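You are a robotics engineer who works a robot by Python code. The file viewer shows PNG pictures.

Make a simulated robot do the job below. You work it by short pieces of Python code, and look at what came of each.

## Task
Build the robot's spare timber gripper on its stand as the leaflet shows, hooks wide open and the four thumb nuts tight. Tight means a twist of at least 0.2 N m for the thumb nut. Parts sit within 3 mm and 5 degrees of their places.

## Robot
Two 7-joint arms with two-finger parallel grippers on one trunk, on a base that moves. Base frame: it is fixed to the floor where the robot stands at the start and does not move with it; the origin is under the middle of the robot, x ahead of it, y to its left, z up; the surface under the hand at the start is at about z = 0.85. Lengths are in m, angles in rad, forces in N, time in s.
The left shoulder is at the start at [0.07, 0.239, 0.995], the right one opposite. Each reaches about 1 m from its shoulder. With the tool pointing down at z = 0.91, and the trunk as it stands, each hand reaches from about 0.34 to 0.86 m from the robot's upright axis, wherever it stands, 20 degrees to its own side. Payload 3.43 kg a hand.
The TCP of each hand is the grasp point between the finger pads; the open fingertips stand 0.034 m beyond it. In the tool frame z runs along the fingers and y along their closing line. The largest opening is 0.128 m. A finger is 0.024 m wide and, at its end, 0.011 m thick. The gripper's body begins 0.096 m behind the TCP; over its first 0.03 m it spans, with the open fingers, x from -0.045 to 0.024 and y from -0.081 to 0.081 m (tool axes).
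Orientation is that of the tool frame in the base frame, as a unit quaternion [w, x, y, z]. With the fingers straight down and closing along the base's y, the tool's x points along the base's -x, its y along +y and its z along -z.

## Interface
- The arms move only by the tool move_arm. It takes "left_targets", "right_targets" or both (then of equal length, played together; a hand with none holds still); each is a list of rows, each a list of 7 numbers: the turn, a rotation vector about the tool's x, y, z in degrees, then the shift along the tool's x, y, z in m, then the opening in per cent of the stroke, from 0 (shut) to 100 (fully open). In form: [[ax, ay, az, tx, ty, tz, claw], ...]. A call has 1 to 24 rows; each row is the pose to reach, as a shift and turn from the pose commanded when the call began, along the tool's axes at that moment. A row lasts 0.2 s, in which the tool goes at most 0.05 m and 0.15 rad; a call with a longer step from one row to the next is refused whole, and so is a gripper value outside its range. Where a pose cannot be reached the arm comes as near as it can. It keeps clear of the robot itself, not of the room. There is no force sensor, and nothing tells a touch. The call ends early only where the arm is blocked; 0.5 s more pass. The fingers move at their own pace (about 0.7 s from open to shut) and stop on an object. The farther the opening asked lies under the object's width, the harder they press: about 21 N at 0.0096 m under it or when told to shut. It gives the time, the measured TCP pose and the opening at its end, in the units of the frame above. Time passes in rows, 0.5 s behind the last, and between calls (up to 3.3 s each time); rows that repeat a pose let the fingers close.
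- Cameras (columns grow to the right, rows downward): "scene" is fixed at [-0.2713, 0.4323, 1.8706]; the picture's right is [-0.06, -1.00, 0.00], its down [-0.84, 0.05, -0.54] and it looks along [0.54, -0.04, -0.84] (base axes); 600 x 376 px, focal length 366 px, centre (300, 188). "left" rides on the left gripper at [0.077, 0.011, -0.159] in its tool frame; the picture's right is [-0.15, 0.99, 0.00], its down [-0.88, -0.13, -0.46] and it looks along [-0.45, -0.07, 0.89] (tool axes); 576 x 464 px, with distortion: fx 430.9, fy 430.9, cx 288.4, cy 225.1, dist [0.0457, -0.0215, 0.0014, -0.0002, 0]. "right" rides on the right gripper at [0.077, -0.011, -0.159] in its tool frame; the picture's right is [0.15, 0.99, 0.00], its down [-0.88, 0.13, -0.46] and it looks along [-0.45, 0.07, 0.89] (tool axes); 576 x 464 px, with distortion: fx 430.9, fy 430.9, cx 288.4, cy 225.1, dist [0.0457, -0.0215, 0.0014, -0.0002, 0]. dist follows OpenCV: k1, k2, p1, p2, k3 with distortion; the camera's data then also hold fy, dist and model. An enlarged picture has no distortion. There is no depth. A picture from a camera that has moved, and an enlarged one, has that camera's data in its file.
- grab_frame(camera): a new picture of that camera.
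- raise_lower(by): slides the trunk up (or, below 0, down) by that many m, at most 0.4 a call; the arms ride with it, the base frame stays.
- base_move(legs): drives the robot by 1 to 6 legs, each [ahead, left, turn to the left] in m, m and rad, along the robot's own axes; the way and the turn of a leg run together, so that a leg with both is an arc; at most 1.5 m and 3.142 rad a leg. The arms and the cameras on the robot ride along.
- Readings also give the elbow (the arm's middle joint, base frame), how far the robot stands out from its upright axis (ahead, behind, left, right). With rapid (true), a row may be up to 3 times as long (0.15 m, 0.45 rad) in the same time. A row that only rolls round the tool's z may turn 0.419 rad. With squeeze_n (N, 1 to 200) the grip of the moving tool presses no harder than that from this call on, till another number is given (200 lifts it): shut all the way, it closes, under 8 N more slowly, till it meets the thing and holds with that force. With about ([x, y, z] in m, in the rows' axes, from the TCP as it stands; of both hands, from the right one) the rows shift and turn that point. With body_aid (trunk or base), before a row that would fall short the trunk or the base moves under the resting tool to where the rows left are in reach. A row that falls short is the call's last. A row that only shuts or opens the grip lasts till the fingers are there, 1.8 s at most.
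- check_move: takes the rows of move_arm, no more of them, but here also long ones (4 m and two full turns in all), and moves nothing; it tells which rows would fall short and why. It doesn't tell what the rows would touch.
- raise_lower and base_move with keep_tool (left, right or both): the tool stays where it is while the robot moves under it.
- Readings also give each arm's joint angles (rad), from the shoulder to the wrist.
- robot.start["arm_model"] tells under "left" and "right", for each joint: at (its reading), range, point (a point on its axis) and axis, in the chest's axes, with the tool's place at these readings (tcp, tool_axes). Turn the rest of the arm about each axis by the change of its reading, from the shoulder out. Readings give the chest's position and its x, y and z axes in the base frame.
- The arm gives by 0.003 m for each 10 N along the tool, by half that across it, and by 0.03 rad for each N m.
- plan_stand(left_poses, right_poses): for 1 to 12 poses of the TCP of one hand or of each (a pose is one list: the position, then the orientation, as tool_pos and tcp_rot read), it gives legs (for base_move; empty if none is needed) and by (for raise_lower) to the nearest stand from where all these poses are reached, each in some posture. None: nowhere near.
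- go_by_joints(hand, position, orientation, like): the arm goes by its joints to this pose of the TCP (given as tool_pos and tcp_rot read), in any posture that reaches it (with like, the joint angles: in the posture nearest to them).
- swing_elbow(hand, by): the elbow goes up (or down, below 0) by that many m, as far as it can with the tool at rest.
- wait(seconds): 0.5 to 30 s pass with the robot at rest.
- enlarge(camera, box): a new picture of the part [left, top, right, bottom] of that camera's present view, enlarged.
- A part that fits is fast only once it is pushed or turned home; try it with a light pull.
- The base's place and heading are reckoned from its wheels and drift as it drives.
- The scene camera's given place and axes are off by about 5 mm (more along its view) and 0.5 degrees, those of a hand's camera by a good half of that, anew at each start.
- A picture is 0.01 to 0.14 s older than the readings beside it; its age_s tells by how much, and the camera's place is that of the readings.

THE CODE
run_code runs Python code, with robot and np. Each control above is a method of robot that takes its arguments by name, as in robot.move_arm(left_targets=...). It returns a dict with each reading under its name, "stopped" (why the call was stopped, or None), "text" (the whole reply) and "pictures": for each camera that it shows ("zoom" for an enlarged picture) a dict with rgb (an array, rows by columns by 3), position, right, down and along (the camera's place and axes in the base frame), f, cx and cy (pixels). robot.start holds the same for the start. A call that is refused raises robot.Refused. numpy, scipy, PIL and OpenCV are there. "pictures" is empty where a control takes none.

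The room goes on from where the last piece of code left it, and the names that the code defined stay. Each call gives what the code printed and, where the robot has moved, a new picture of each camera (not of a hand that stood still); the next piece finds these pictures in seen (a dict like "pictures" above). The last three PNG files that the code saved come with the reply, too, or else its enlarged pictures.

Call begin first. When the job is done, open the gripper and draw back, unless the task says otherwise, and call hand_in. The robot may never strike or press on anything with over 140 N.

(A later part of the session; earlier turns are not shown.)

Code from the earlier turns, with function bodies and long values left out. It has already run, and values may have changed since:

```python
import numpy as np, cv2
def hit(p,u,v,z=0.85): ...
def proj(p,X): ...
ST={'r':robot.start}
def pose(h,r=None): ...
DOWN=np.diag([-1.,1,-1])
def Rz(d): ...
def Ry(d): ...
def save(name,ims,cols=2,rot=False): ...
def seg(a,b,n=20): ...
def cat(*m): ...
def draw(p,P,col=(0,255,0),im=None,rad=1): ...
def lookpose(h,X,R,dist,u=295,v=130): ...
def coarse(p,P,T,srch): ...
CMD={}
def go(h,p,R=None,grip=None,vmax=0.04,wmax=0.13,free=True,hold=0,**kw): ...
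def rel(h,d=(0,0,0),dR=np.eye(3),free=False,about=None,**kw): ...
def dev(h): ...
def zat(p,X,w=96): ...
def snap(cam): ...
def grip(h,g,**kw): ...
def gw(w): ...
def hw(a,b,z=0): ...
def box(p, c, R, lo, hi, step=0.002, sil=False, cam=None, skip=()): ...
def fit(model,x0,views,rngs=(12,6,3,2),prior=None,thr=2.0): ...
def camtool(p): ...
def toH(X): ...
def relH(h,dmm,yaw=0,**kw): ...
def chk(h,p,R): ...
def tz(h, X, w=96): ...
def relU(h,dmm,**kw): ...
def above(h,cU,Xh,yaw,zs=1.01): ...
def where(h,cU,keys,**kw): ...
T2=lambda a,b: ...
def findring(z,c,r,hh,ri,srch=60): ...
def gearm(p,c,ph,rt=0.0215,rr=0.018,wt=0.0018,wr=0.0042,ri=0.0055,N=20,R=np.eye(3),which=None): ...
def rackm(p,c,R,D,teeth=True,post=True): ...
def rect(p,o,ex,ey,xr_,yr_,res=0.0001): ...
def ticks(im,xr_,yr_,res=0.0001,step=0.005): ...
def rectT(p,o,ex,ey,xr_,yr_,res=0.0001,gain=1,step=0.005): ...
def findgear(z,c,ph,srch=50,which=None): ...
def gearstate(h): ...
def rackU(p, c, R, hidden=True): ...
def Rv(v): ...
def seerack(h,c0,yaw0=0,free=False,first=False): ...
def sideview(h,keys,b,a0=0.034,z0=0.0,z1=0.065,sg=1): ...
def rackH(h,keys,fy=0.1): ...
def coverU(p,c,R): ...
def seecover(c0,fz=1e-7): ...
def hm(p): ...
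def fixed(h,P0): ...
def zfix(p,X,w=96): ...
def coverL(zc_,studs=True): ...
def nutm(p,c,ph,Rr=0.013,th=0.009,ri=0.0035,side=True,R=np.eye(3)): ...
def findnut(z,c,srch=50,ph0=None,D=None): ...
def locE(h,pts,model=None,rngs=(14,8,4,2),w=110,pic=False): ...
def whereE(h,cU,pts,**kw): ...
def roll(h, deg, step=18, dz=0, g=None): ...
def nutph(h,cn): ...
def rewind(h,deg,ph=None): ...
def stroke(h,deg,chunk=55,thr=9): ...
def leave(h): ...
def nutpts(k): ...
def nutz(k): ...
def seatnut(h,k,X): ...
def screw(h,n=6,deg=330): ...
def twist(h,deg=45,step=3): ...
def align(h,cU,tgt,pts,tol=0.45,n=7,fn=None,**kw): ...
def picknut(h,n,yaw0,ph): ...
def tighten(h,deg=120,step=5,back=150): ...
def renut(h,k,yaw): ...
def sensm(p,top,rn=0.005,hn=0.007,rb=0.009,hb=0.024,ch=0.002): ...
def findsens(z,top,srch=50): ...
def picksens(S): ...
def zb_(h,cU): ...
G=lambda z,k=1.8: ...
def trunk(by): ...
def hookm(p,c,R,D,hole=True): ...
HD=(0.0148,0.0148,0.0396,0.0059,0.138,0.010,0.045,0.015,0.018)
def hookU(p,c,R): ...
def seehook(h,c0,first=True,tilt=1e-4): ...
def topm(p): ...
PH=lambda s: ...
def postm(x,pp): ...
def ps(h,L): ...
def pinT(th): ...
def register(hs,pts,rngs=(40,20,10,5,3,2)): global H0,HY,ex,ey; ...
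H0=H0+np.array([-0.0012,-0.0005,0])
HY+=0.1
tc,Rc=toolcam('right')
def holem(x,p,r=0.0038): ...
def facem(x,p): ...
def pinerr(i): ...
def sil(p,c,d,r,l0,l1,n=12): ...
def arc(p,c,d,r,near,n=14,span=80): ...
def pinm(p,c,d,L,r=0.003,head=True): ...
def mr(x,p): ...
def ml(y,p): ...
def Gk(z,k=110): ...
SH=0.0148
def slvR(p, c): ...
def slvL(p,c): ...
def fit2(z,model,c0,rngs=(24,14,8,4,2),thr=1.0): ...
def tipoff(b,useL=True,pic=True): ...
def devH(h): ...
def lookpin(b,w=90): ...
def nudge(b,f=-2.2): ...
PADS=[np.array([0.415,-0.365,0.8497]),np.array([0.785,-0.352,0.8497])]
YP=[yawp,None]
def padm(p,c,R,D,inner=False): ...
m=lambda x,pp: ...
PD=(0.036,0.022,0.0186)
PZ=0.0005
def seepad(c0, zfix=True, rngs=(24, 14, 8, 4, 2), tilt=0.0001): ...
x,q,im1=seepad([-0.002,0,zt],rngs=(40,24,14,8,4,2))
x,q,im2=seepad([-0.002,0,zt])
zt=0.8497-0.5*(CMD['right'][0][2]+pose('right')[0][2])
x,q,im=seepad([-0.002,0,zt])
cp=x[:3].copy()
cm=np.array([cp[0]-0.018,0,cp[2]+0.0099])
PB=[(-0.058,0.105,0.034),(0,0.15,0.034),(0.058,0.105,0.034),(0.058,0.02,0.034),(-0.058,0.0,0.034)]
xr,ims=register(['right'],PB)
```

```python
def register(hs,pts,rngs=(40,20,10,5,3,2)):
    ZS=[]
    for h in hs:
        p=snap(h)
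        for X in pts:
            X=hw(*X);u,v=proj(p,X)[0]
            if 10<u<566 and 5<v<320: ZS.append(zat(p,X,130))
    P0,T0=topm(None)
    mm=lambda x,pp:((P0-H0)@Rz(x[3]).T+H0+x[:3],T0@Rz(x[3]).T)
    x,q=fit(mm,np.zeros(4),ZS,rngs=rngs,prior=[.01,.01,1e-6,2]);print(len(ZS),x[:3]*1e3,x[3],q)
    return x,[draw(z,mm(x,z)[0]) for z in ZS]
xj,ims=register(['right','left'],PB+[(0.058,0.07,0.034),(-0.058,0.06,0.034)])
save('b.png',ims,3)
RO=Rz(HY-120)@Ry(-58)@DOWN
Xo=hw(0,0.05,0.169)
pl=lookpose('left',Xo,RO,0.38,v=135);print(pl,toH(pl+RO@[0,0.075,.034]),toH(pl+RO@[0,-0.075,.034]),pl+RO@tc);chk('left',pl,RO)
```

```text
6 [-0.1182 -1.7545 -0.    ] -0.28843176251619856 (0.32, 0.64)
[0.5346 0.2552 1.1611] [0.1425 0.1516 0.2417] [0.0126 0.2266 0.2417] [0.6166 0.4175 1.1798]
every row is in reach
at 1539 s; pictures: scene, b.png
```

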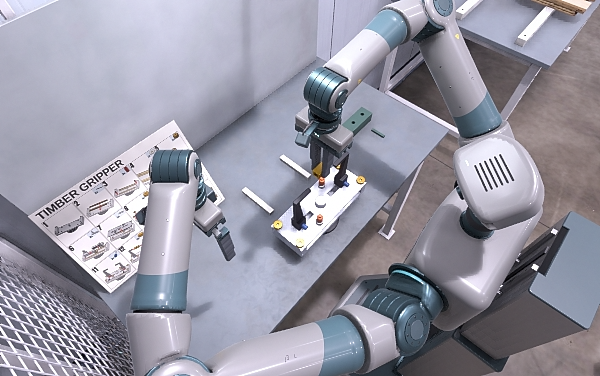

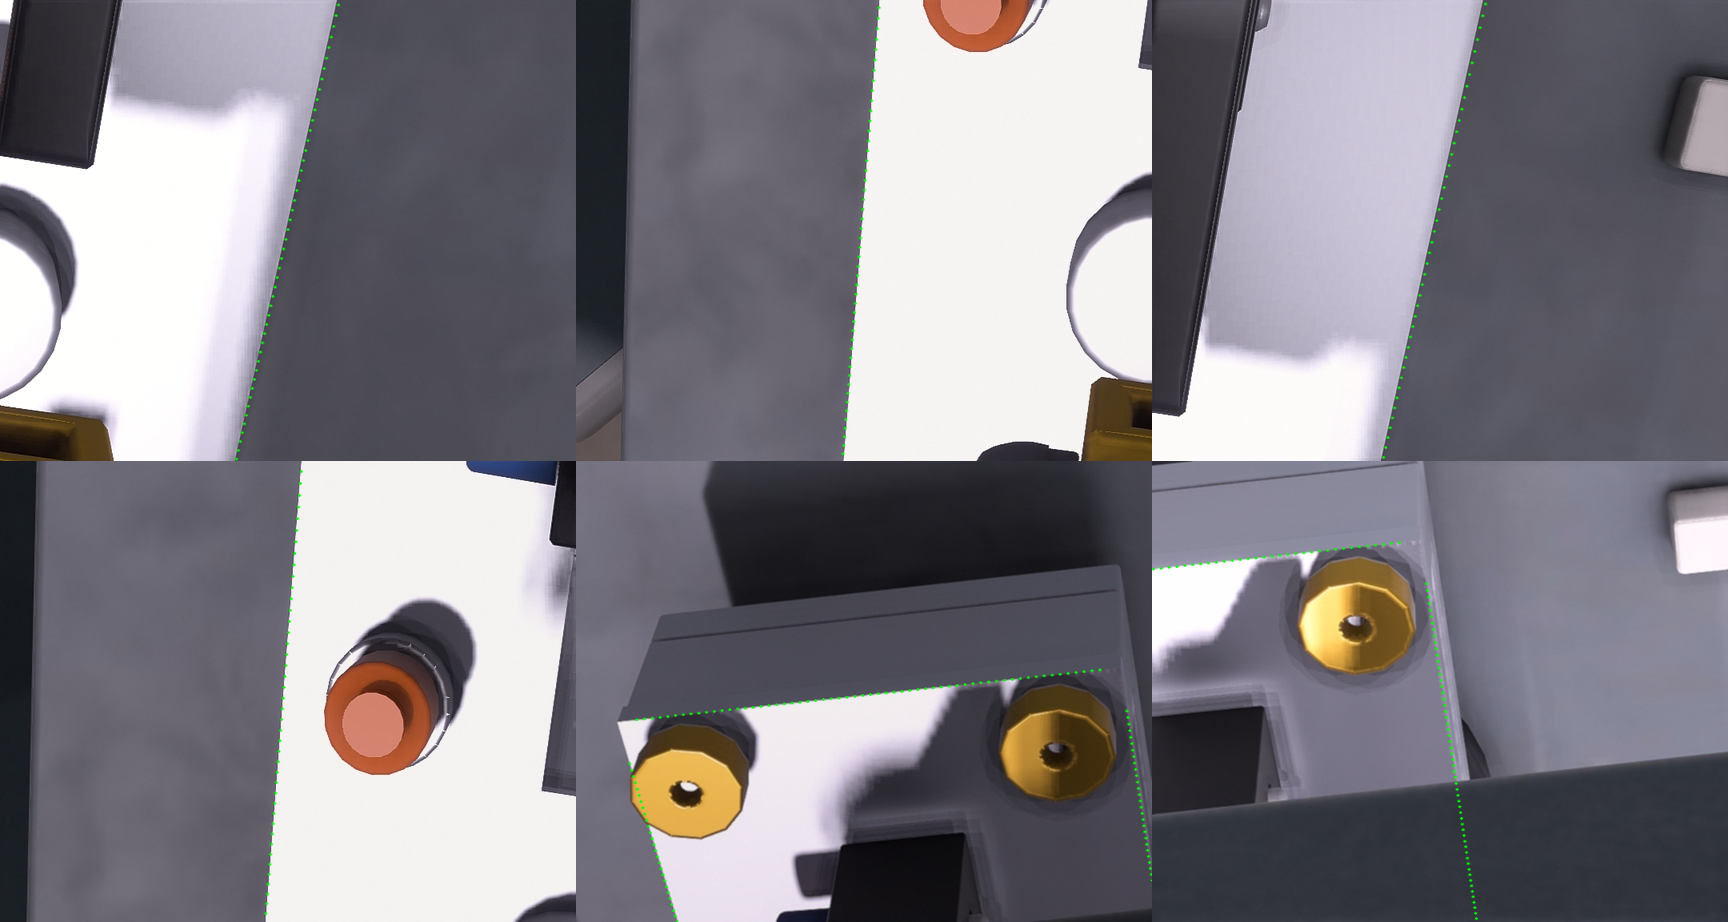

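```python
H0=H0+xj[:3];HY+=xj[3];ex=Rz(HY)@[1,0,0];ey=Rz(HY)@[0,1,0]
go('left',pl,RO,hold=1);print(ST['r']['stands out'])
RQ=Rz(HY-90)@DOWN
go('right',hw(-0.0005,0.036,0.169)-Rz(HY-90)@cm,RQ,vmax=0.012,hold=1)
print(dev('right'),HD)
pr=snap('right');zr=zat(pr,hw(0,0.052,0.17),130)
pL=snap('left');zl=zat(pL,hw(0,0.048,0.169),80)
save('a.png',[Gk(zr,170),Gk(zl,200)],2)
```

```text
[0.678, 0.299, 0.655, 0.342]
(array([0. , 1. , 0.5]), array([-1.3,  3.2,  6.6])) (0.0148, 0.0148, 0.0396, 0.0059, 0.138, 0.01, 0.045, 0.015, 0.018)
at 1542 s; pictures: scene, right, left, a.png
```

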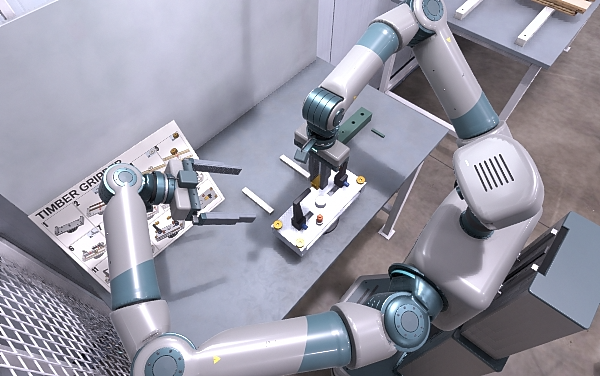

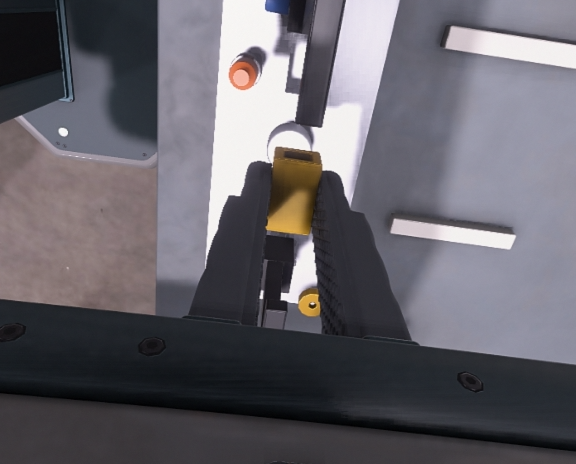

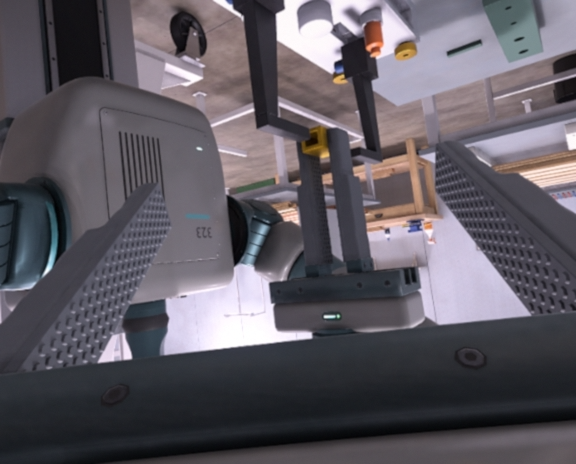

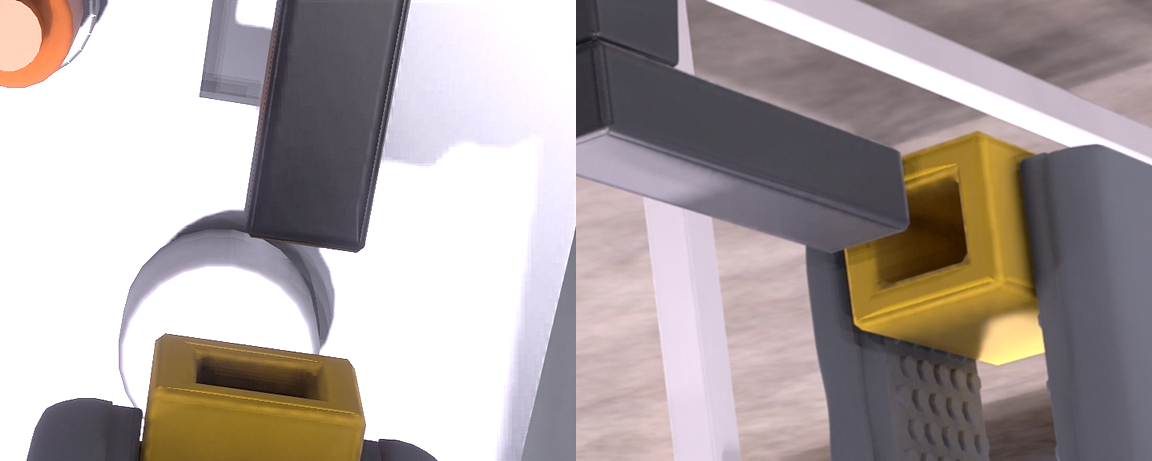

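```python
def barm(p,T,s,yaw=0,pit=0,w=0.0059,h=0.005,L=0.035):
    R=Rz(HY+90*s+yaw)@Ry(pit)   # x runs from the tip to the column
    return box(p,T,R,[0,-w,-h],[L,w,h],step=(24,10,10),sil=True,skip=[(1,a,1) for a in (0,1)]+[(2,1,a) for a in (0,1)]) if False else box_open(p,T,R,L,w,h)
def box_open(p,T,R,L,w,h):
    P,Tn=box(p,T,R,[0,-w,-h],[L,w,h],step=(24,10,10),sil=True)
    far=((P-T)@R[:,0]>L-1e-6)&(np.linalg.norm(P-T,axis=1)<0.06);P=P.copy();P[far]=p['position']+p['along']*0.1+p['right']*10
    return P,Tn
def mouthm(p,M,R):
    # R: upright tool axes; mouth faces -x
    f=lambda x,y,z:M+R@np.array([x,y,z]);w,h=0.0108,0.0096
    return cat(seg(f(0,-w*.9,h),f(0,w*.9,h),12),seg(f(0,-w*.9,-h),f(0,w*.9,-h),12),seg(f(0,w,-h*.9),f(0,w,h*.9),12),seg(f(0,-w,-h*.9),f(0,-w,h*.9),12))
T0=hw(-0.0005,0.0515,0.1695)
m=lambda x,p:barm(p,T0+zr['right']*x[0]+zr['down']*x[1],1,x[2],0,x[3])
x,q=fit(m,[0,0,0,0.0059],[zr],rngs=(40,24,12,6,3,2),prior=[1,1,100,1]);print('R bar',x*[1e3,1e3,1,1e3],q);TR=T0+zr['right']*x[0]+zr['down']*x[1];yb=x[2]
im1=draw(zr,m(x,zr)[0],im=Gk(zr,170))
m=lambda x,p:barm(p,T0+zl['right']*x[0]+zl['down']*x[1],1,yb,x[2],0.0059,x[3])
x,q=fit(m,[0,0,0,0.005],[zl],rngs=(30,20,12,6,3,2),prior=[1,1,100,1]);print('L bar',x*[1e3,1e3,1,1e3],q)
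t,Rt=camtool(pr);Ru=Rt@DOWN;M0=t+Ru@cm
im2=draw(zl,np.vstack([m(x,zl)[0],mouthm(zl,M0,Ru)[0]]),im=Gk(zl,200))
save('a.png',[im1,im2],2);print(toH(TR)*1e3,toH(M0)*1e3)
```

```text
R bar [1.855  0.126  0.0839 5.8747] (0.12, 0.78)
L bar [-1.2111 -3.3024 -0.3859  6.1025] (0.14, 0.5)
[  1.3514  51.6641 169.5469] [ -0.6543  36.2972 168.3066]
at 1542 s; pictures: a.png
```

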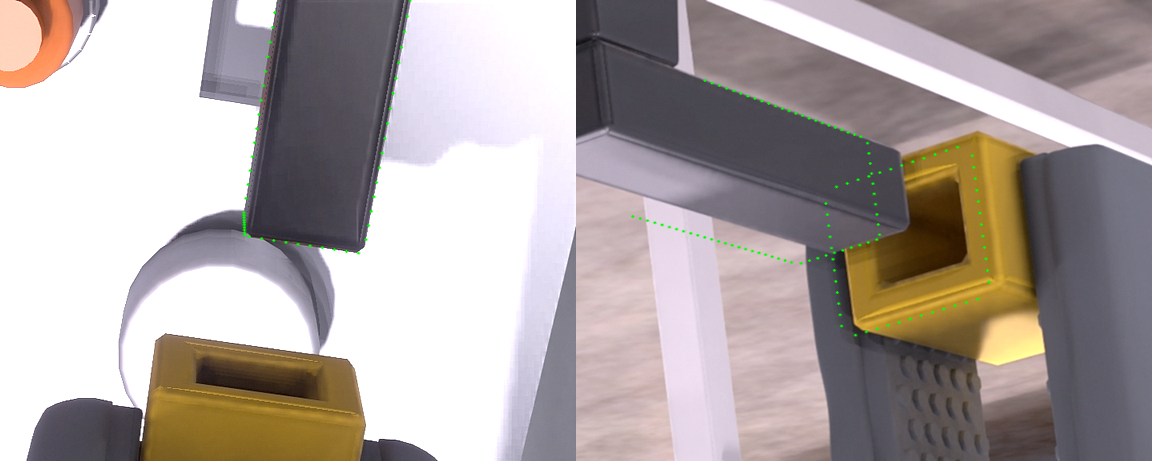

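```python
def fitc(z,model,c0,srch=45,rngs=(6,4,2)):
    P,T=model(z,c0);uv=proj(z,P);k=(uv[:,0]>0)&(uv[:,0]<576)&(uv[:,1]>0)&(uv[:,1]<461)
    dd,s=coarse(z,P[k],T[k],srch);D=(c0-z['position'])@z['along']/z['f']
    return fit2(z,model,c0+z['right']*dd[0]*D+z['down']*dd[1]*D,rngs=rngs)
def padoff(s,pic=True):
    T0=hw(TB[s][0],TB[s][1],0.169);pr=snap('right');t,Rt=camtool(pr);Ru=Rt@DOWN;M0=t+Ru@cm
    zr=zat(pr,T0,130);TR,q1=fitc(zr,lambda p,c:barm(p,c,s),T0)
    pL=snap('left');zl=zat(pL,0.5*(T0+M0),80)
    TL,q2=fitc(zl,lambda p,c:barm(p,c,s),T0);ML,q3=fitc(zl,lambda p,c:mouthm(p,c,Ru),M0)
    A=[];B=[]
    for pp,vec in ((zr,TR-M0),(zl,TL-ML)):
        v=T0-pp['position'];v/=np.linalg.norm(v);Pm=np.eye(3)-np.outer(v,v);A.append(Pm);B.append(Pm@vec)
    e,res_,_,_=np.linalg.lstsq(np.vstack(A),np.concatenate(B),rcond=None);e=Rz(HY).T@e*1e3
    print('tip-mouth',np.round(e,2),'res',np.round(np.sqrt(res_)*1e3,2),q1,q2,q3,'M',np.round(toH(M0)*1e3,1),dev('right'))
    if pic: save('a.png',[draw(zr,np.vstack([barm(zr,TR,s)[0],mouthm(zr,M0,Ru)[0]]),im=Gk(zr,170)),draw(zl,np.vstack([barm(zl,TL,s)[0],mouthm(zl,ML,Ru)[0]]),im=Gk(zl,200))],2)
    return e
TB={1:(0.001,0.0516),-1:(0.0005,-0.0495)}
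e=padoff(1)
```

```text
tip-mouth [ 2.19 14.91 -0.46] res [0.13] (0.17, 0.84) (0.46, 0.6) (0.34, 0.6) M [ -0.7  36.3 168.3] (array([0. , 1. , 0.5]), array([-1.3,  3.2,  6.6]))
at 1542 s; pictures: a.png
```

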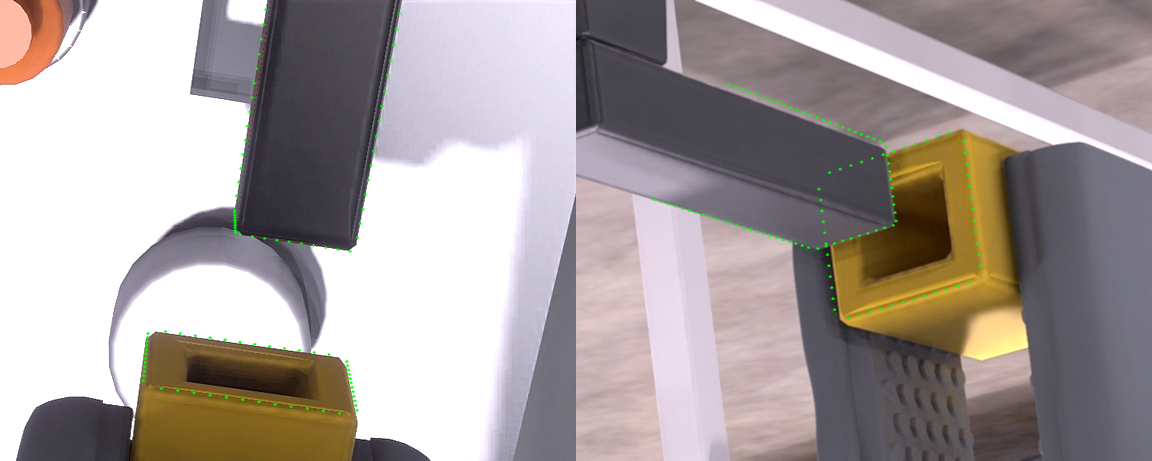

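```python
def barm(p,T,s,yaw=0,pit=0,w=0.0058,h=0.0047,L=0.035):
    return box_open(p,T,Rz(HY+90*s+yaw)@Ry(pit),L,w,h)
def mouthm(p,M,R):
    f=lambda x,y,z:M+R@np.array([x+0.0003,y,z]);w,h=0.0106,0.0095
    return cat(seg(f(0,-w*.9,h),f(0,w*.9,h),12),seg(f(0,-w*.9,-h),f(0,w*.9,-h),12),seg(f(0,w,-h*.9),f(0,w,h*.9),12),seg(f(0,-w,-h*.9),f(0,-w,h*.9),12))
e=padoff(1,pic=False)
relH('right',[e[0],e[1]-3.5,e[2]],yaw=-0.2,vmax=0.004,hold=1)
e=padoff(1)
```

```text
tip-mouth [ 2.22 15.    0.14] res [0.06] (0.3, 0.54) (0.4, 0.81) (0.5, 0.77) M [ -0.7  36.3 168.3] (array([0. , 1. , 0.5]), array([-1.3,  3.2,  6.6]))
tip-mouth [-0.43  4.39  0.44] res [0.3] (0.59, 0.66) (0.36, 0.93) (0.42, 0.67) M [  1.7  47.9 167.1] (array([ 0.3,  0.9, -1.4]), array([-3.9,  4.3,  2. ]))
at 1543 s; pictures: scene, right, a.png
```

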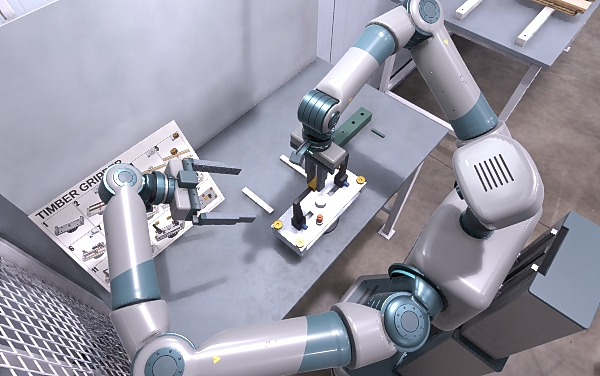

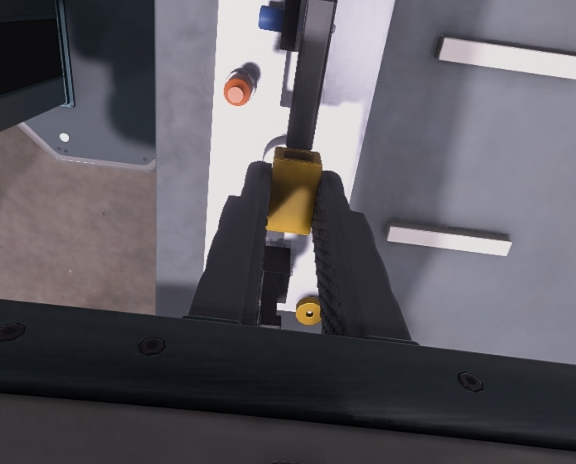

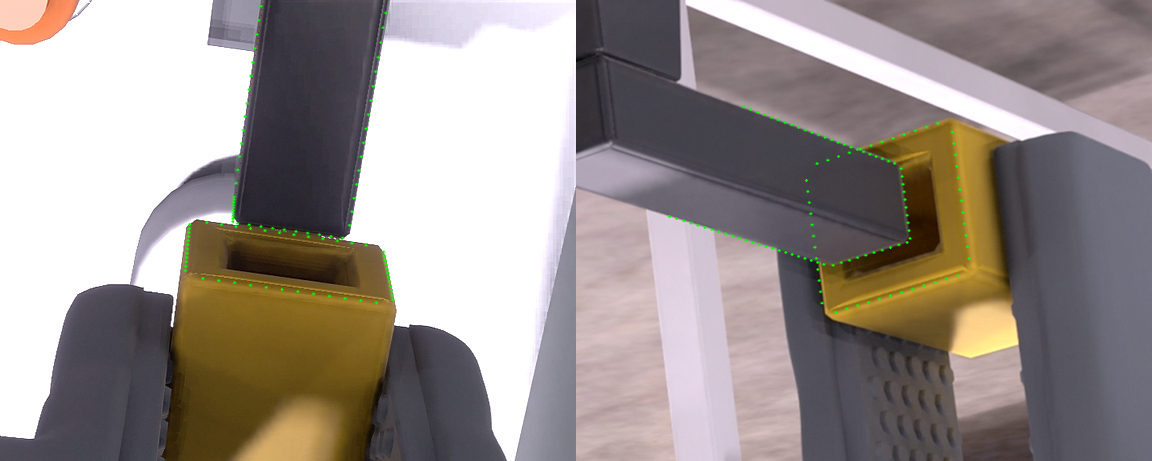

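```python
relH('right',[-0.3,2.4,0.3],vmax=0.003);tr=-2.0
def lookpad(s,w=110):
    pL=snap('left');return Gk(zat(pL,hw(0,0.068*s,0.169),w),200)
while tr<36:
    relH('right',[0,2.5,0],vmax=0.003);tr+=2.5
    print(round(tr,1),devH('right'))
    if devH('right')[0][1]<-2.6: break
save('a.png',[lookpad(1)],1)
```

```text
0.5 (array([0. , 0. , 0.7]), array([ 0.5,  3.9, -2.5]))
3.0 (array([-0.8,  0.8, -0.4]), array([-2.1,  5. , -2.5]))
5.5 (array([-0. ,  1. , -0.4]), array([-2.1,  5. , -2.5]))
8.0 (array([ 0.8,  0.1, -0.5]), array([ 0.5,  3.9, -2.5]))
10.5 (array([-0.9,  0.5,  0.3]), array([ 0.5,  3.9, -2.5]))
13.0 (array([-0.8,  0.4, -0.8]), array([-1.4,  3.2, -2.5]))
15.5 (array([1.6, 0.4, 0.8]), array([-0.5,  1.3,  0.1]))
18.0 (array([-0.8, -0.3,  0.7]), array([-2.4,  0.6, -0.6]))
20.5 (array([ 0.5, -1.5, -0.3]), array([-0.5,  1.3,  0.1]))
23.0 (array([-0. ,  0.2,  0.8]), array([-2.4,  0.6, -0.6]))
25.5 (array([ 0.6, -0.1, -0.2]), array([-0.5,  1.3,  0.1]))
28.0 (array([ 0.9, -0.4,  0. ]), array([-3.1,  2.3, -2.5]))
30.5 (array([ 0.5,  0.4, -0.7]), array([-4. ,  4.2, -0.6]))
33.0 (array([1.2, 0.8, 0.5]), array([-5.8,  3.4, -0.6]))
35.5 (array([ 0. , -0.8,  0.4]), array([-5. ,  1.6, -0.6]))
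38.0 (array([ 0.7, -0.8,  0. ]), array([-10.6,  -0.7,  -0.6]))
at 1554 s; pictures: scene, right, a.png
```

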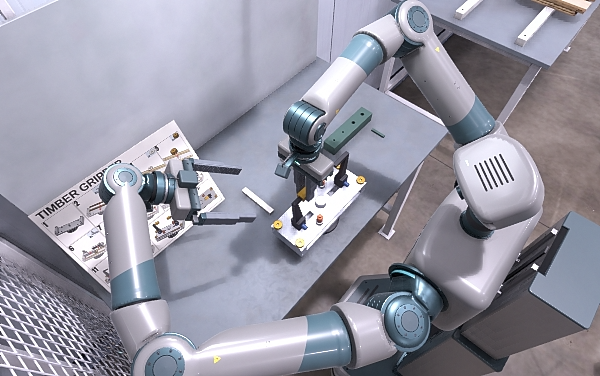

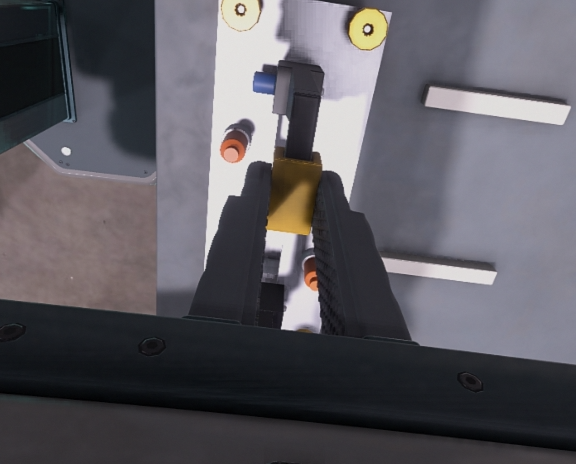

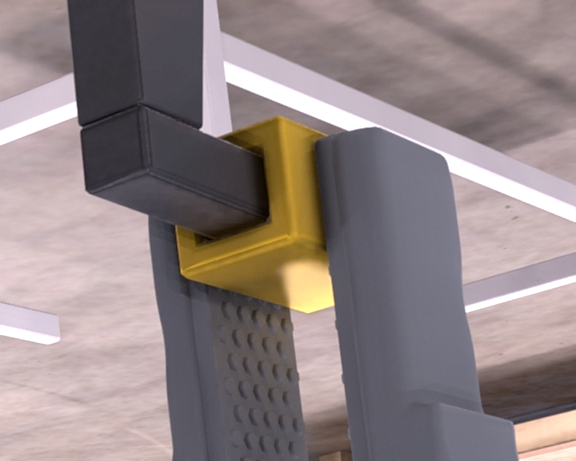

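```python
pr=snap('right');t,Rt=camtool(pr);Ru=Rt@DOWN;M0=t+Ru@cm
print('mouth',toH(M0)*1e3)
zr=zat(pr,hw(0,0.10,0.17),150)
P=np.vstack([seg(hw(-0.008,b,0.174),hw(0.009,b,0.174),8)[0] for b in (0.08,0.09,0.10,0.1116,0.12,0.13)])
P2=box(zr,hw(0,0.0968,0.0365),Rz(HY),[-SH,-SH,0],[SH,SH,0.0396])[0]
pL=snap('left');zl=zat(pL,hw(0,0.09,0.125),250)
Pm=hookm(zl,hw(0,0.0968,0.0362),Rz(HY-90),HD)[0]
save('a.png',[draw(zr,np.vstack([P,P2]),im=Gk(zr,170)),draw(zl,Pm,im=Gk(zl,200))],2)
```

```text
mouth [  0.4983  88.7541 169.9844]
at 1554 s; pictures: a.png
```

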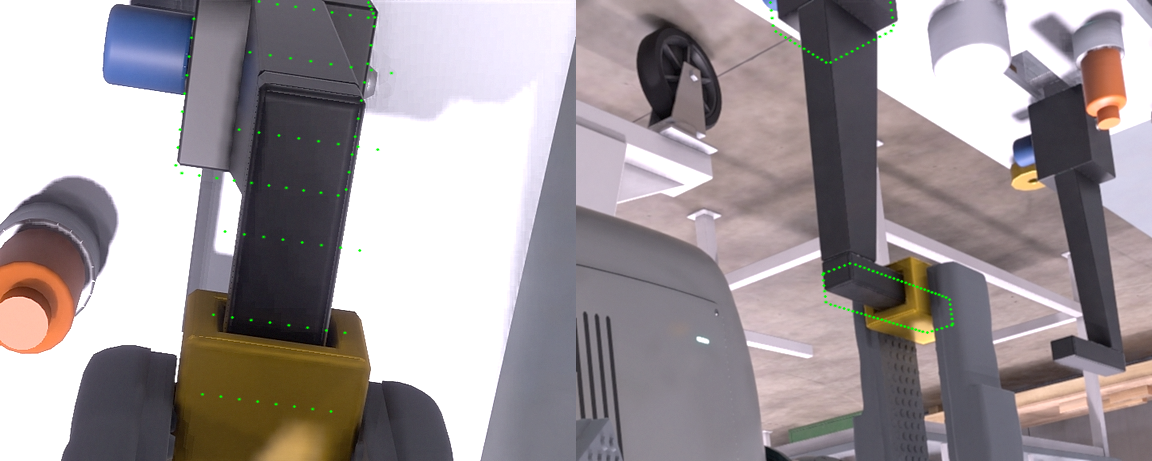

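```python
def heel(s):
    # heel's top edge and the pad's mouth, from the right camera
    pr=snap('right');t,Rt=camtool(pr);Ru=Rt@DOWN;M0=t+Ru@cm
    c0=M0+ey*s*0.028+[0,0,0.005];zr=zat(pr,c0,110)
    hm_=lambda p,c:cat(seg(c-ex*0.005,c+ex*0.005,14),seg(c+ex*0.0058,c+ex*0.0058-ey*s*0.02,14),seg(c-ex*0.0058,c-ex*0.0058-ey*s*0.02,14))
    return zr,M0,c0,hm_
def bare(s):
    zr,M0,c0,hm_=heel(s)
    return draw(zr,np.vstack([seg(M0+ey*s*k*1e-3+[0,0,.005]-ex*0.009,M0+ey*s*k*1e-3+[0,0,.005]+ex*0.009,10)[0] for k in (20,25,30,35)]),im=Gk(zr,130))
ims=[bare(1)]
for i in range(5):
    rel('right',ey*0.0012,Rv(ex*(-0.25)),about=CMD['right'][0]+Rz(HY-90)@(cm+[0.012,0,0]),vmax=0.003);tr+=1.2
    print(round(tr,1),devH('right'))
    if devH('right')[0][1]<-2.4: break
ims+=[bare(1),lookpad(1)]
save('a.png',ims,3)
```

```text
39.2 (array([ 0.7, -1.8,  0. ]), array([-6.2, -0.7, -0.6]))
40.4 (array([ 1.1, -2.6,  0.3]), array([-10.7,  -0.2,  -2.5]))
at 1555 s; pictures: scene, a.png
```

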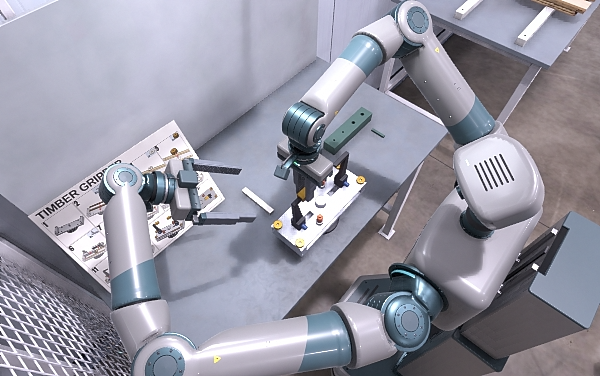

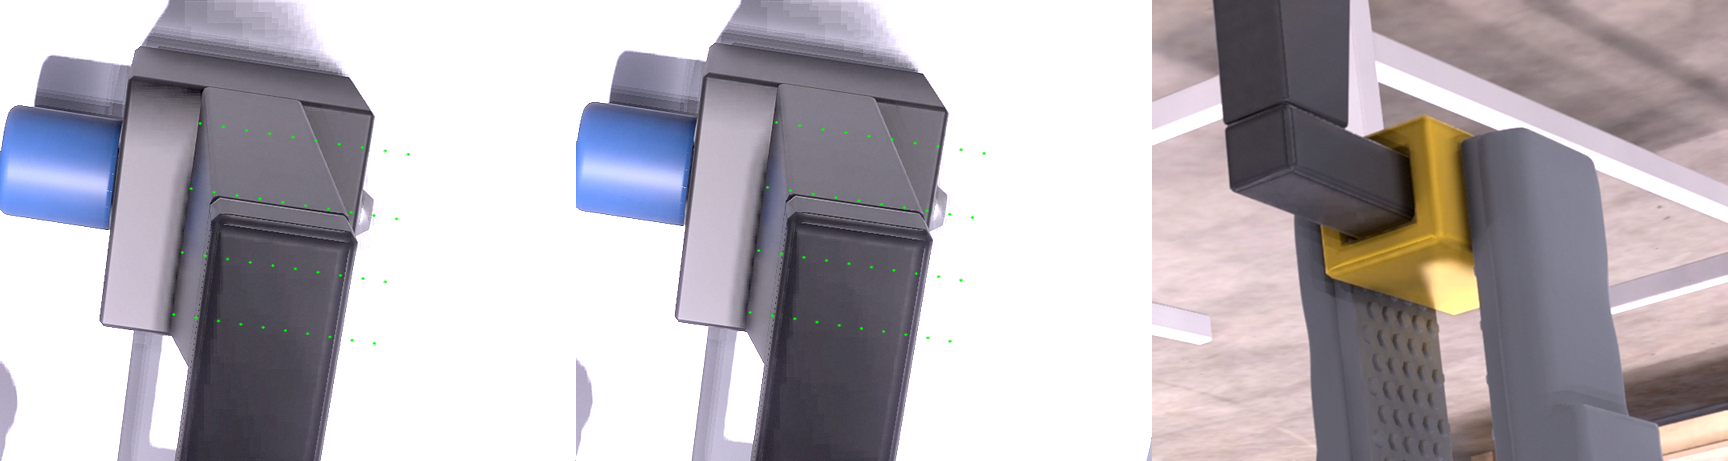

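```python
def barelen(s,pic=False):
    zr,M0,c0,hm_=heel(s);c,q=fitc(zr,hm_,c0,srch=60)
    c=hit(zr,*proj(zr,c)[0],M0[2]+0.005);L=(c-M0)@ey*s*1e3
    print('bare',round(L,2),'heel',np.round(toH(c)*1e3,1),q,devH('right'))
    return draw(zr,hm_(zr,c)[0],im=Gk(zr,130))
ims=[barelen(1)]
relH('right',[0,1.3,0],vmax=0.003);ims.append(barelen(1))
rel('right',-ey*0.005,Rv(ex*0.5),about=CMD['right'][0]+Rz(HY-90)@(cm+[0.012,0,0]),vmax=0.003);barelen(1)
for i in range(3):
    relH('right',[0,-2,0],vmax=0.003);im=barelen(1)
save('a.png',ims+[im],3)
```

```text
bare 27.64 heel [  1.2 117.4 176. ] (0.29, 0.8) (array([ 1.1, -2.6,  0.3]), array([-10.7,  -0.2,  -2.5]))
bare 27.66 heel [  1.2 117.7 176.1] (0.29, 0.83) (array([ 1. , -3.6,  0.3]), array([-12.6,  -0.9,  -2.5]))
bare 28.45 heel [  0.4 116.4 173.9] (0.27, 0.66) (array([ 1.6, -1.3,  0.3]), array([-5.3, -2.9, -2.5]))
bare 28.4 heel [  1.8 114.2 173.5] (0.31, 0.66) (array([-0.2,  0.5, -0.6]), array([-4.5, -4.7, -2.5]))
bare 28.2 heel [  1.3 113.5 174. ] (0.36, 0.66) (array([-0.2, -0.1, -0.6]), array([-1.6, -1.3, -2.5]))
bare 27.2 heel [  1.2 110.1 172.3] (0.33, 0.69) (array([ 0.6,  0.9, -0.7]), array([-1.6, -1.3, -2.5]))
at 1558 s; pictures: scene, right, a.png
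```

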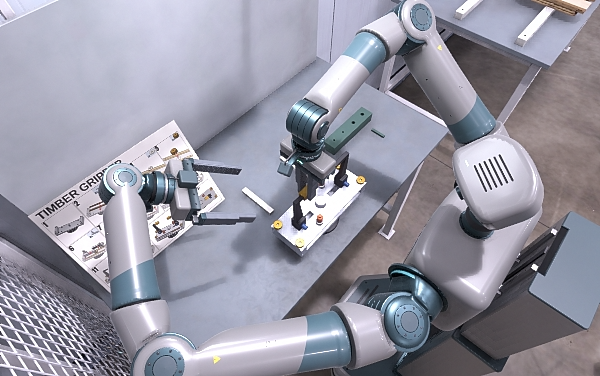

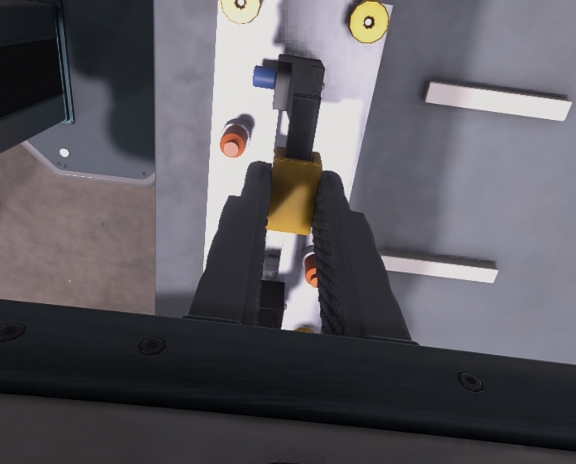

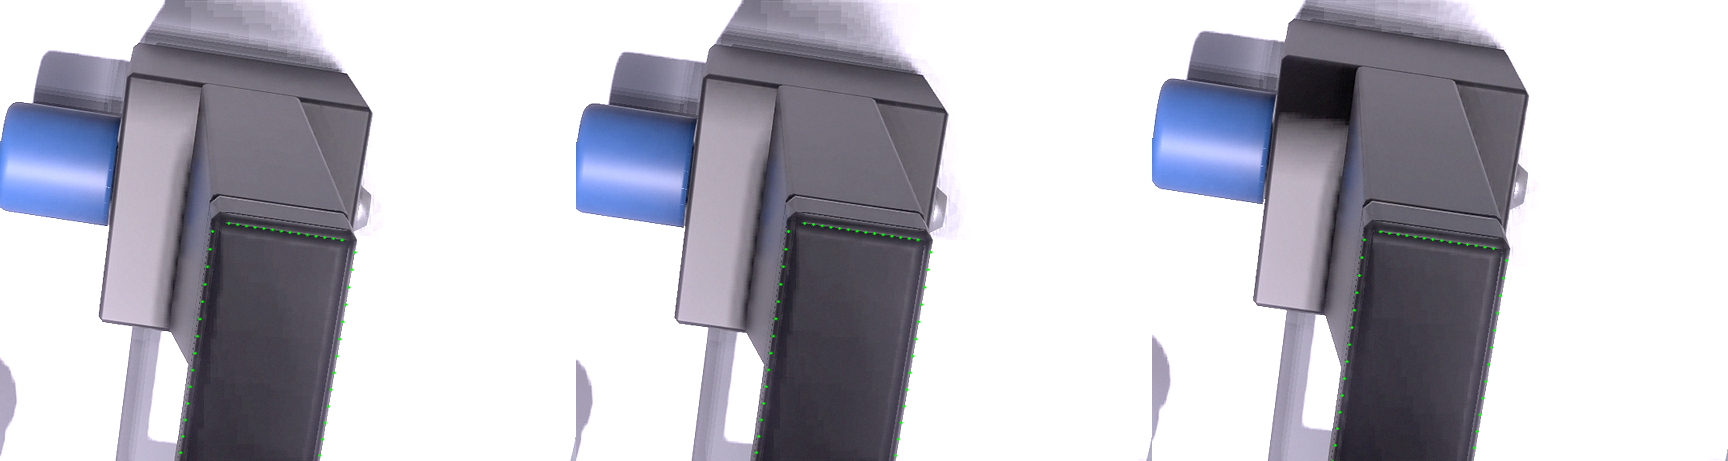

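```python
ims=[]
for i in range(2):
    relH('right',[0,-2,0],vmax=0.003);ims.append(barelen(1))
for i in range(12):
    relH('right',[0,2 if i<5 else 1.2,0],vmax=0.003);print(devH('right')[0],end=' ')
    if devH('right')[0][1]<-2.2: break
ims.append(barelen(1))
save('a.png',ims,3)
```

```text
bare 26.98 heel [  2.  108.1 172.3] (0.19, 0.67) (array([ 0.4,  1.2, -1.8]), array([ 0.2, -0.5, -2.5]))
bare 28.02 heel [  0.8 106.8 173.2] (0.15, 0.85) (array([-0.1,  2.1, -1.1]), array([ 2.1,  0.2, -2.5]))
[-0.2 -0.4 -0.5] [ 0.7  0.3 -0.3] [1.5 0.1 0.4] [0.5 0.  0.2] [ 0.2 -1.   0.9] [ 0.2 -1.7  0.3] [ 0.6 -1.9  1.9] [ 0.7 -2.9  2. ] bare 28.27 heel [  3.5 117.6 174.9] (0.54, 0.78) (array([ 0.7, -2.9,  2. ]), array([-13.2,   0.3,  -2.5]))
at 1563 s; pictures: scene, right, a.png
```

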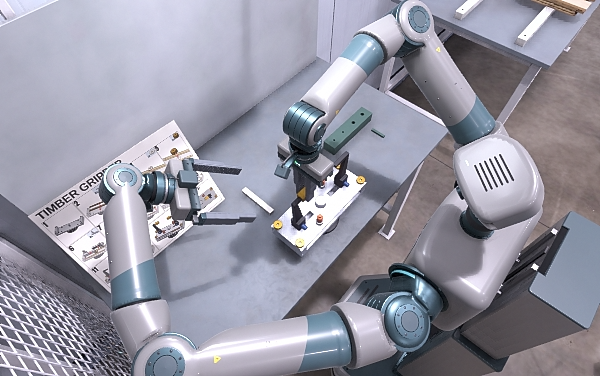

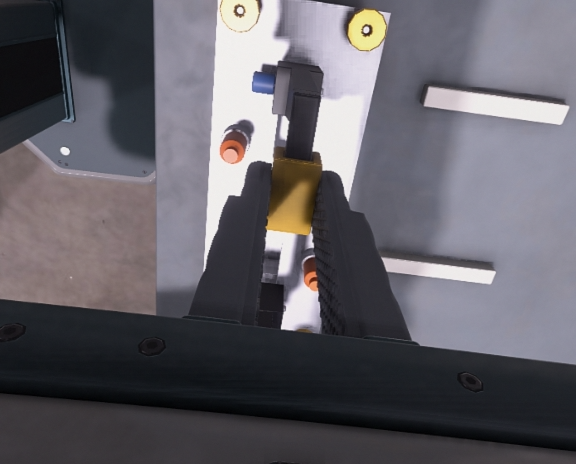

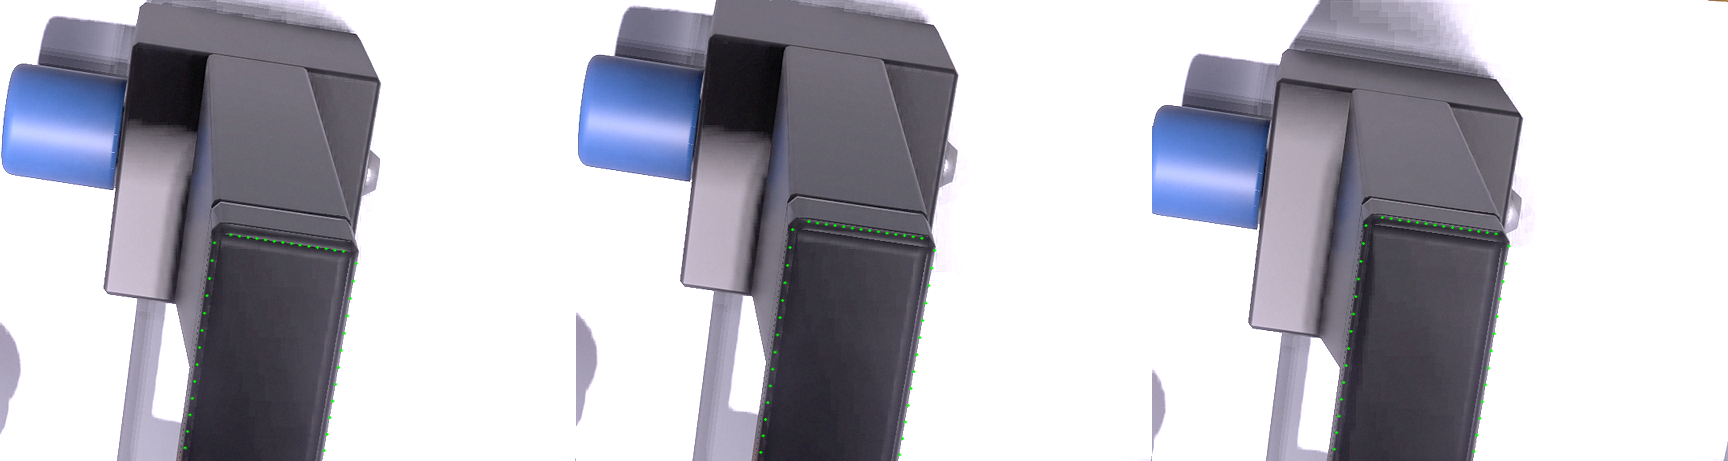

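```python
relH('right',[0,-7,0],vmax=0.003);im=barelen(1)
print(grip('right',gw(0.036)),devH('right'))
ims=[barelen(1)]
relH('right',[0,0,25],vmax=0.008);relH('right',[0,20,30],vmax=0.02,hold=1)
pr=snap('right');ims.append(Gk(zat(pr,hw(0,0.08,0.17),200),200))
pL=snap('left');zl=zat(pL,hw(0,0.09,0.125),250)
Pm=hookm(zl,hw(0,0.0968,0.0362),Rz(HY-90),HD)[0]
save('a.png',ims+[Gk(zl,200)],3)
```

```text
bare 28.36 heel [  2.2 114.3 173. ] (0.35, 0.66) (array([0.3, 0.2, 0.4]), array([-2.7, -4. , -2.5]))
0.0363 (array([ 0.1, -0.1,  0.5]), array([-4.2, -0.3, -2.5]))
bare 26.61 heel [  2.4 112.1 173.1] (0.49, 0.97) (array([ 0.1, -0.1,  0.5]), array([-4.2, -0.3, -2.5]))
at 1567 s; pictures: scene, right, a.png
```

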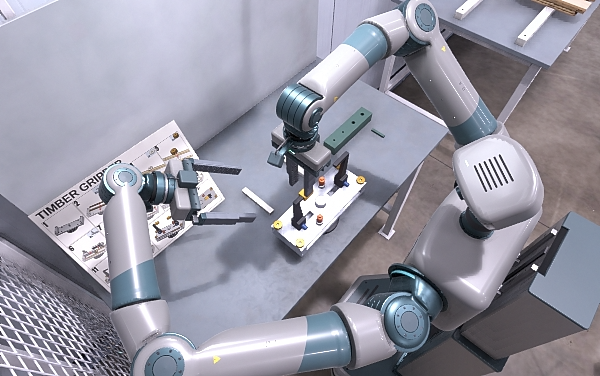

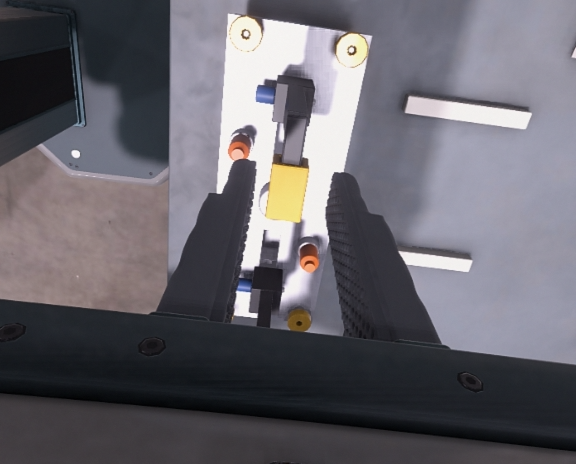

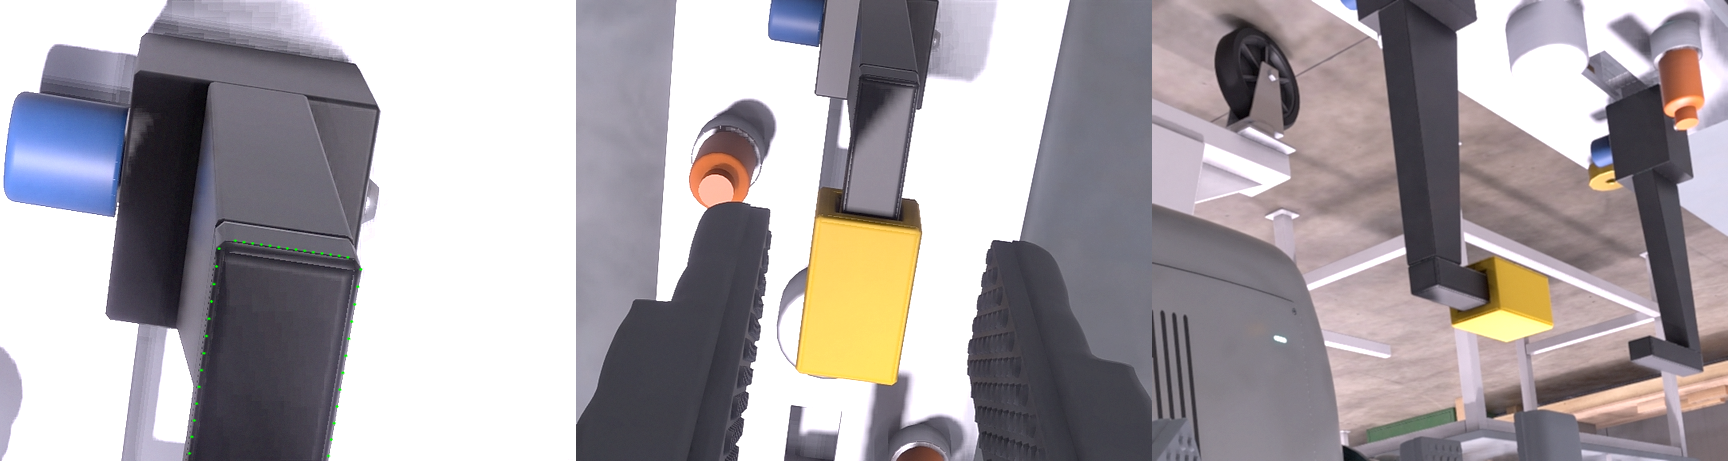

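```python
def padon(s):
    pr=snap('right');z=zat(pr,hw(0,0.08*s,0.17),200)
    Rb=Rz(HY+90*s)
    pm=lambda x,p:box(p,hw(x[0],x[1],0.1588),Rb@Rz(x[2]),[-.018,-.011,PZ],[.018,.011,PZ+PD[2]],step=(16,12,10),sil=True)
    c,q=fitc(z,lambda p,c:box(p,c,Rb,[-.018,-.011,PZ],[.018,.011,PZ+PD[2]],step=(16,12,10),sil=True),hw(0.001,0.066*s,0.1588))
    c=toH(hit(z,*proj(z,c)[0],hw(0,0,0.1588)[2]))
    x,q=fit(pm,[c[0],c[1],0],[z],rngs=(6,4,2),prior=[1,1,100])
    hm_=lambda p,c:cat(seg(c-ex*0.005,c+ex*0.005,14),seg(c+ex*0.0058,c+ex*0.0058-ey*s*0.02,14),seg(c-ex*0.0058,c-ex*0.0058-ey*s*0.02,14))
    c,q2=fitc(z,hm_,hw(0.001,0.1115*s,0.1738),srch=25);c=hit(z,*proj(z,c)[0],hw(0,0,0.1738)[2])
    print('pad',np.round(x*[1e3,1e3,1],2),q,'heel',np.round(toH(c)*1e3,2),q2,'bare',round((toH(c)[1]*s-x[1]*s-0.018)*1e3,2))
    return draw(z,np.vstack([pm(x,z)[0],hm_(z,c)[0]]),im=Gk(z,200))
save('b.png',[padon(1)],1)
go('right',hw(0,0.0,0.28))
go('right',[0.60,-0.28,1.15])
roll('right',-180)
R=Rz(-280)@DOWN
pl=lookpose('right',PADS[1]+[0,0,0.01],R,0.32,v=150);print(pl);chk('right',pl,R)
```

```text
pad [ 0.64 66.39  0.05] (0.2, 0.74) heel [  0.67 112.73 173.8 ] (0.3, 0.86) bare 28.34
[ 0.7894 -0.3688  1.0064]
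every row is in reach
at 1574 s; pictures: scene, right, b.png
```

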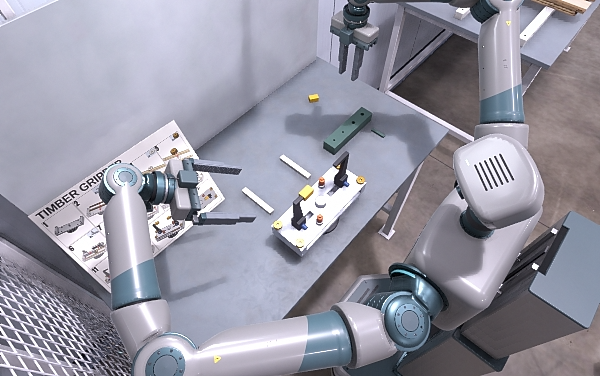

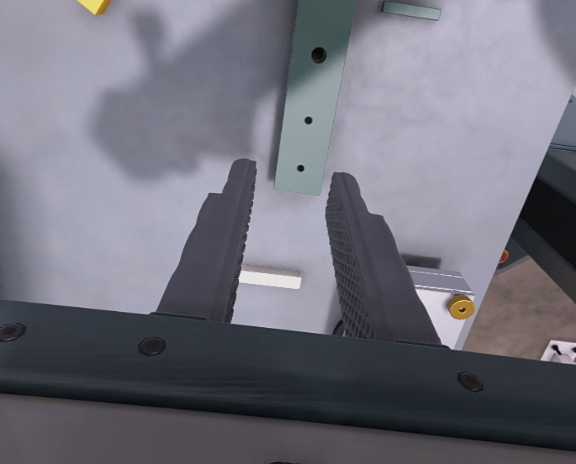

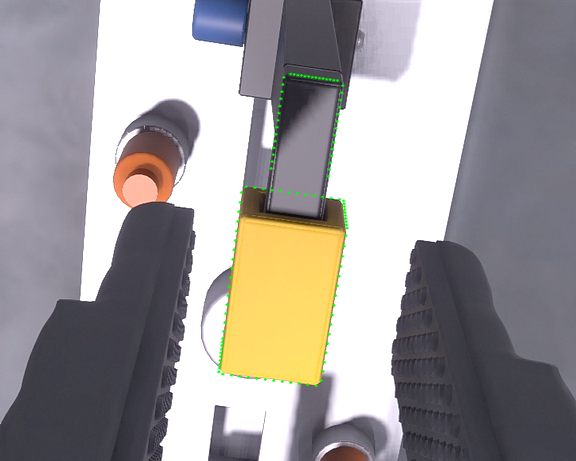

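```python
go('right',pl+[-0.02,0,0.02],R,hold=1)
print(ST['r']['right_joint angles'],ST['r']['stands out'],ST['r']['robot x, y, heading'])
p=snap('right');z=zat(p,PADS[1]+[0,0,0.01],130)
save('a.png',[z['rgb']],1)
```

```text
[2.039, 0.56, -2.155, 1.004, -1.068, 1.525, 2.056] [0.818, 0.299, 0.654, 0.526] [0.0147, 0.0183, 0.775]
at 1576 s; pictures: scene, right, a.png
```

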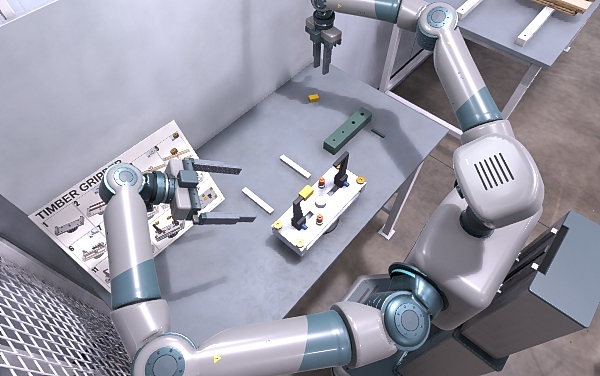

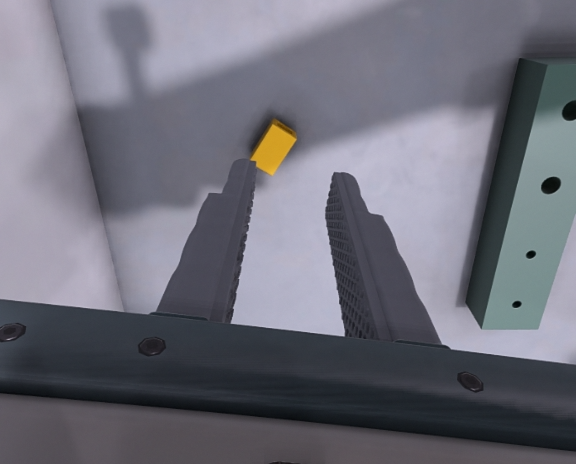

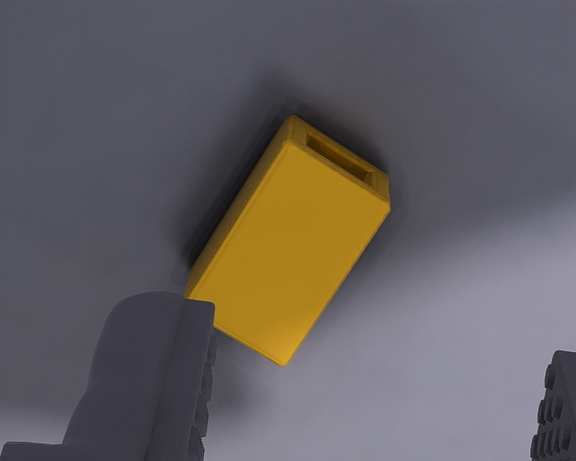

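```python
A_=[hit(z,u,v,0.869) for u,v in [(286,141),(391,208),(284,366),(183,299)]]
c=np.mean(A_,0);dv=(A_[0]+A_[1]-A_[2]-A_[3])/2;yawp=np.degrees(np.arctan2(dv[1],dv[0]));print(c,yawp,np.linalg.norm(dv),np.linalg.norm(A_[0]-A_[1]))
PADS[1]=np.array([c[0],c[1],0.8497]);YP[1]=yawp
RQ=Rz(YP[1]-180)@DOWN
tp=PADS[1]+Rz(YP[1])@[-0.002,0,0.037+0.04];chk('right',tp,RQ)
go('right',tp,RQ,grip=gw(0.04),vmax=0.025,hold=1)
print(ST['r']['right_joint angles'],ST['r']['stands out'])
zt=0.8497-pose('right')[0][2]
x,q,im1=seepad([-0.002,0,zt],rngs=(40,24,14,8,4,2))
save('a.png',[im1],1)
```

```text
[ 0.785  -0.3504  0.869 ] -125.18200289453165 0.034359705385785186 0.02149440320947645
every row is in reach
[1.901, 0.532, -2.168, 1.018, -1.103, 1.375, 2.534] [0.833, 0.299, 0.654, 0.517]
pad [ -1.69   1.52 -77.1 ] [ 0.71 -0.  ] (0.25, 0.63)
at 1578 s; pictures: scene, right, a.png
```

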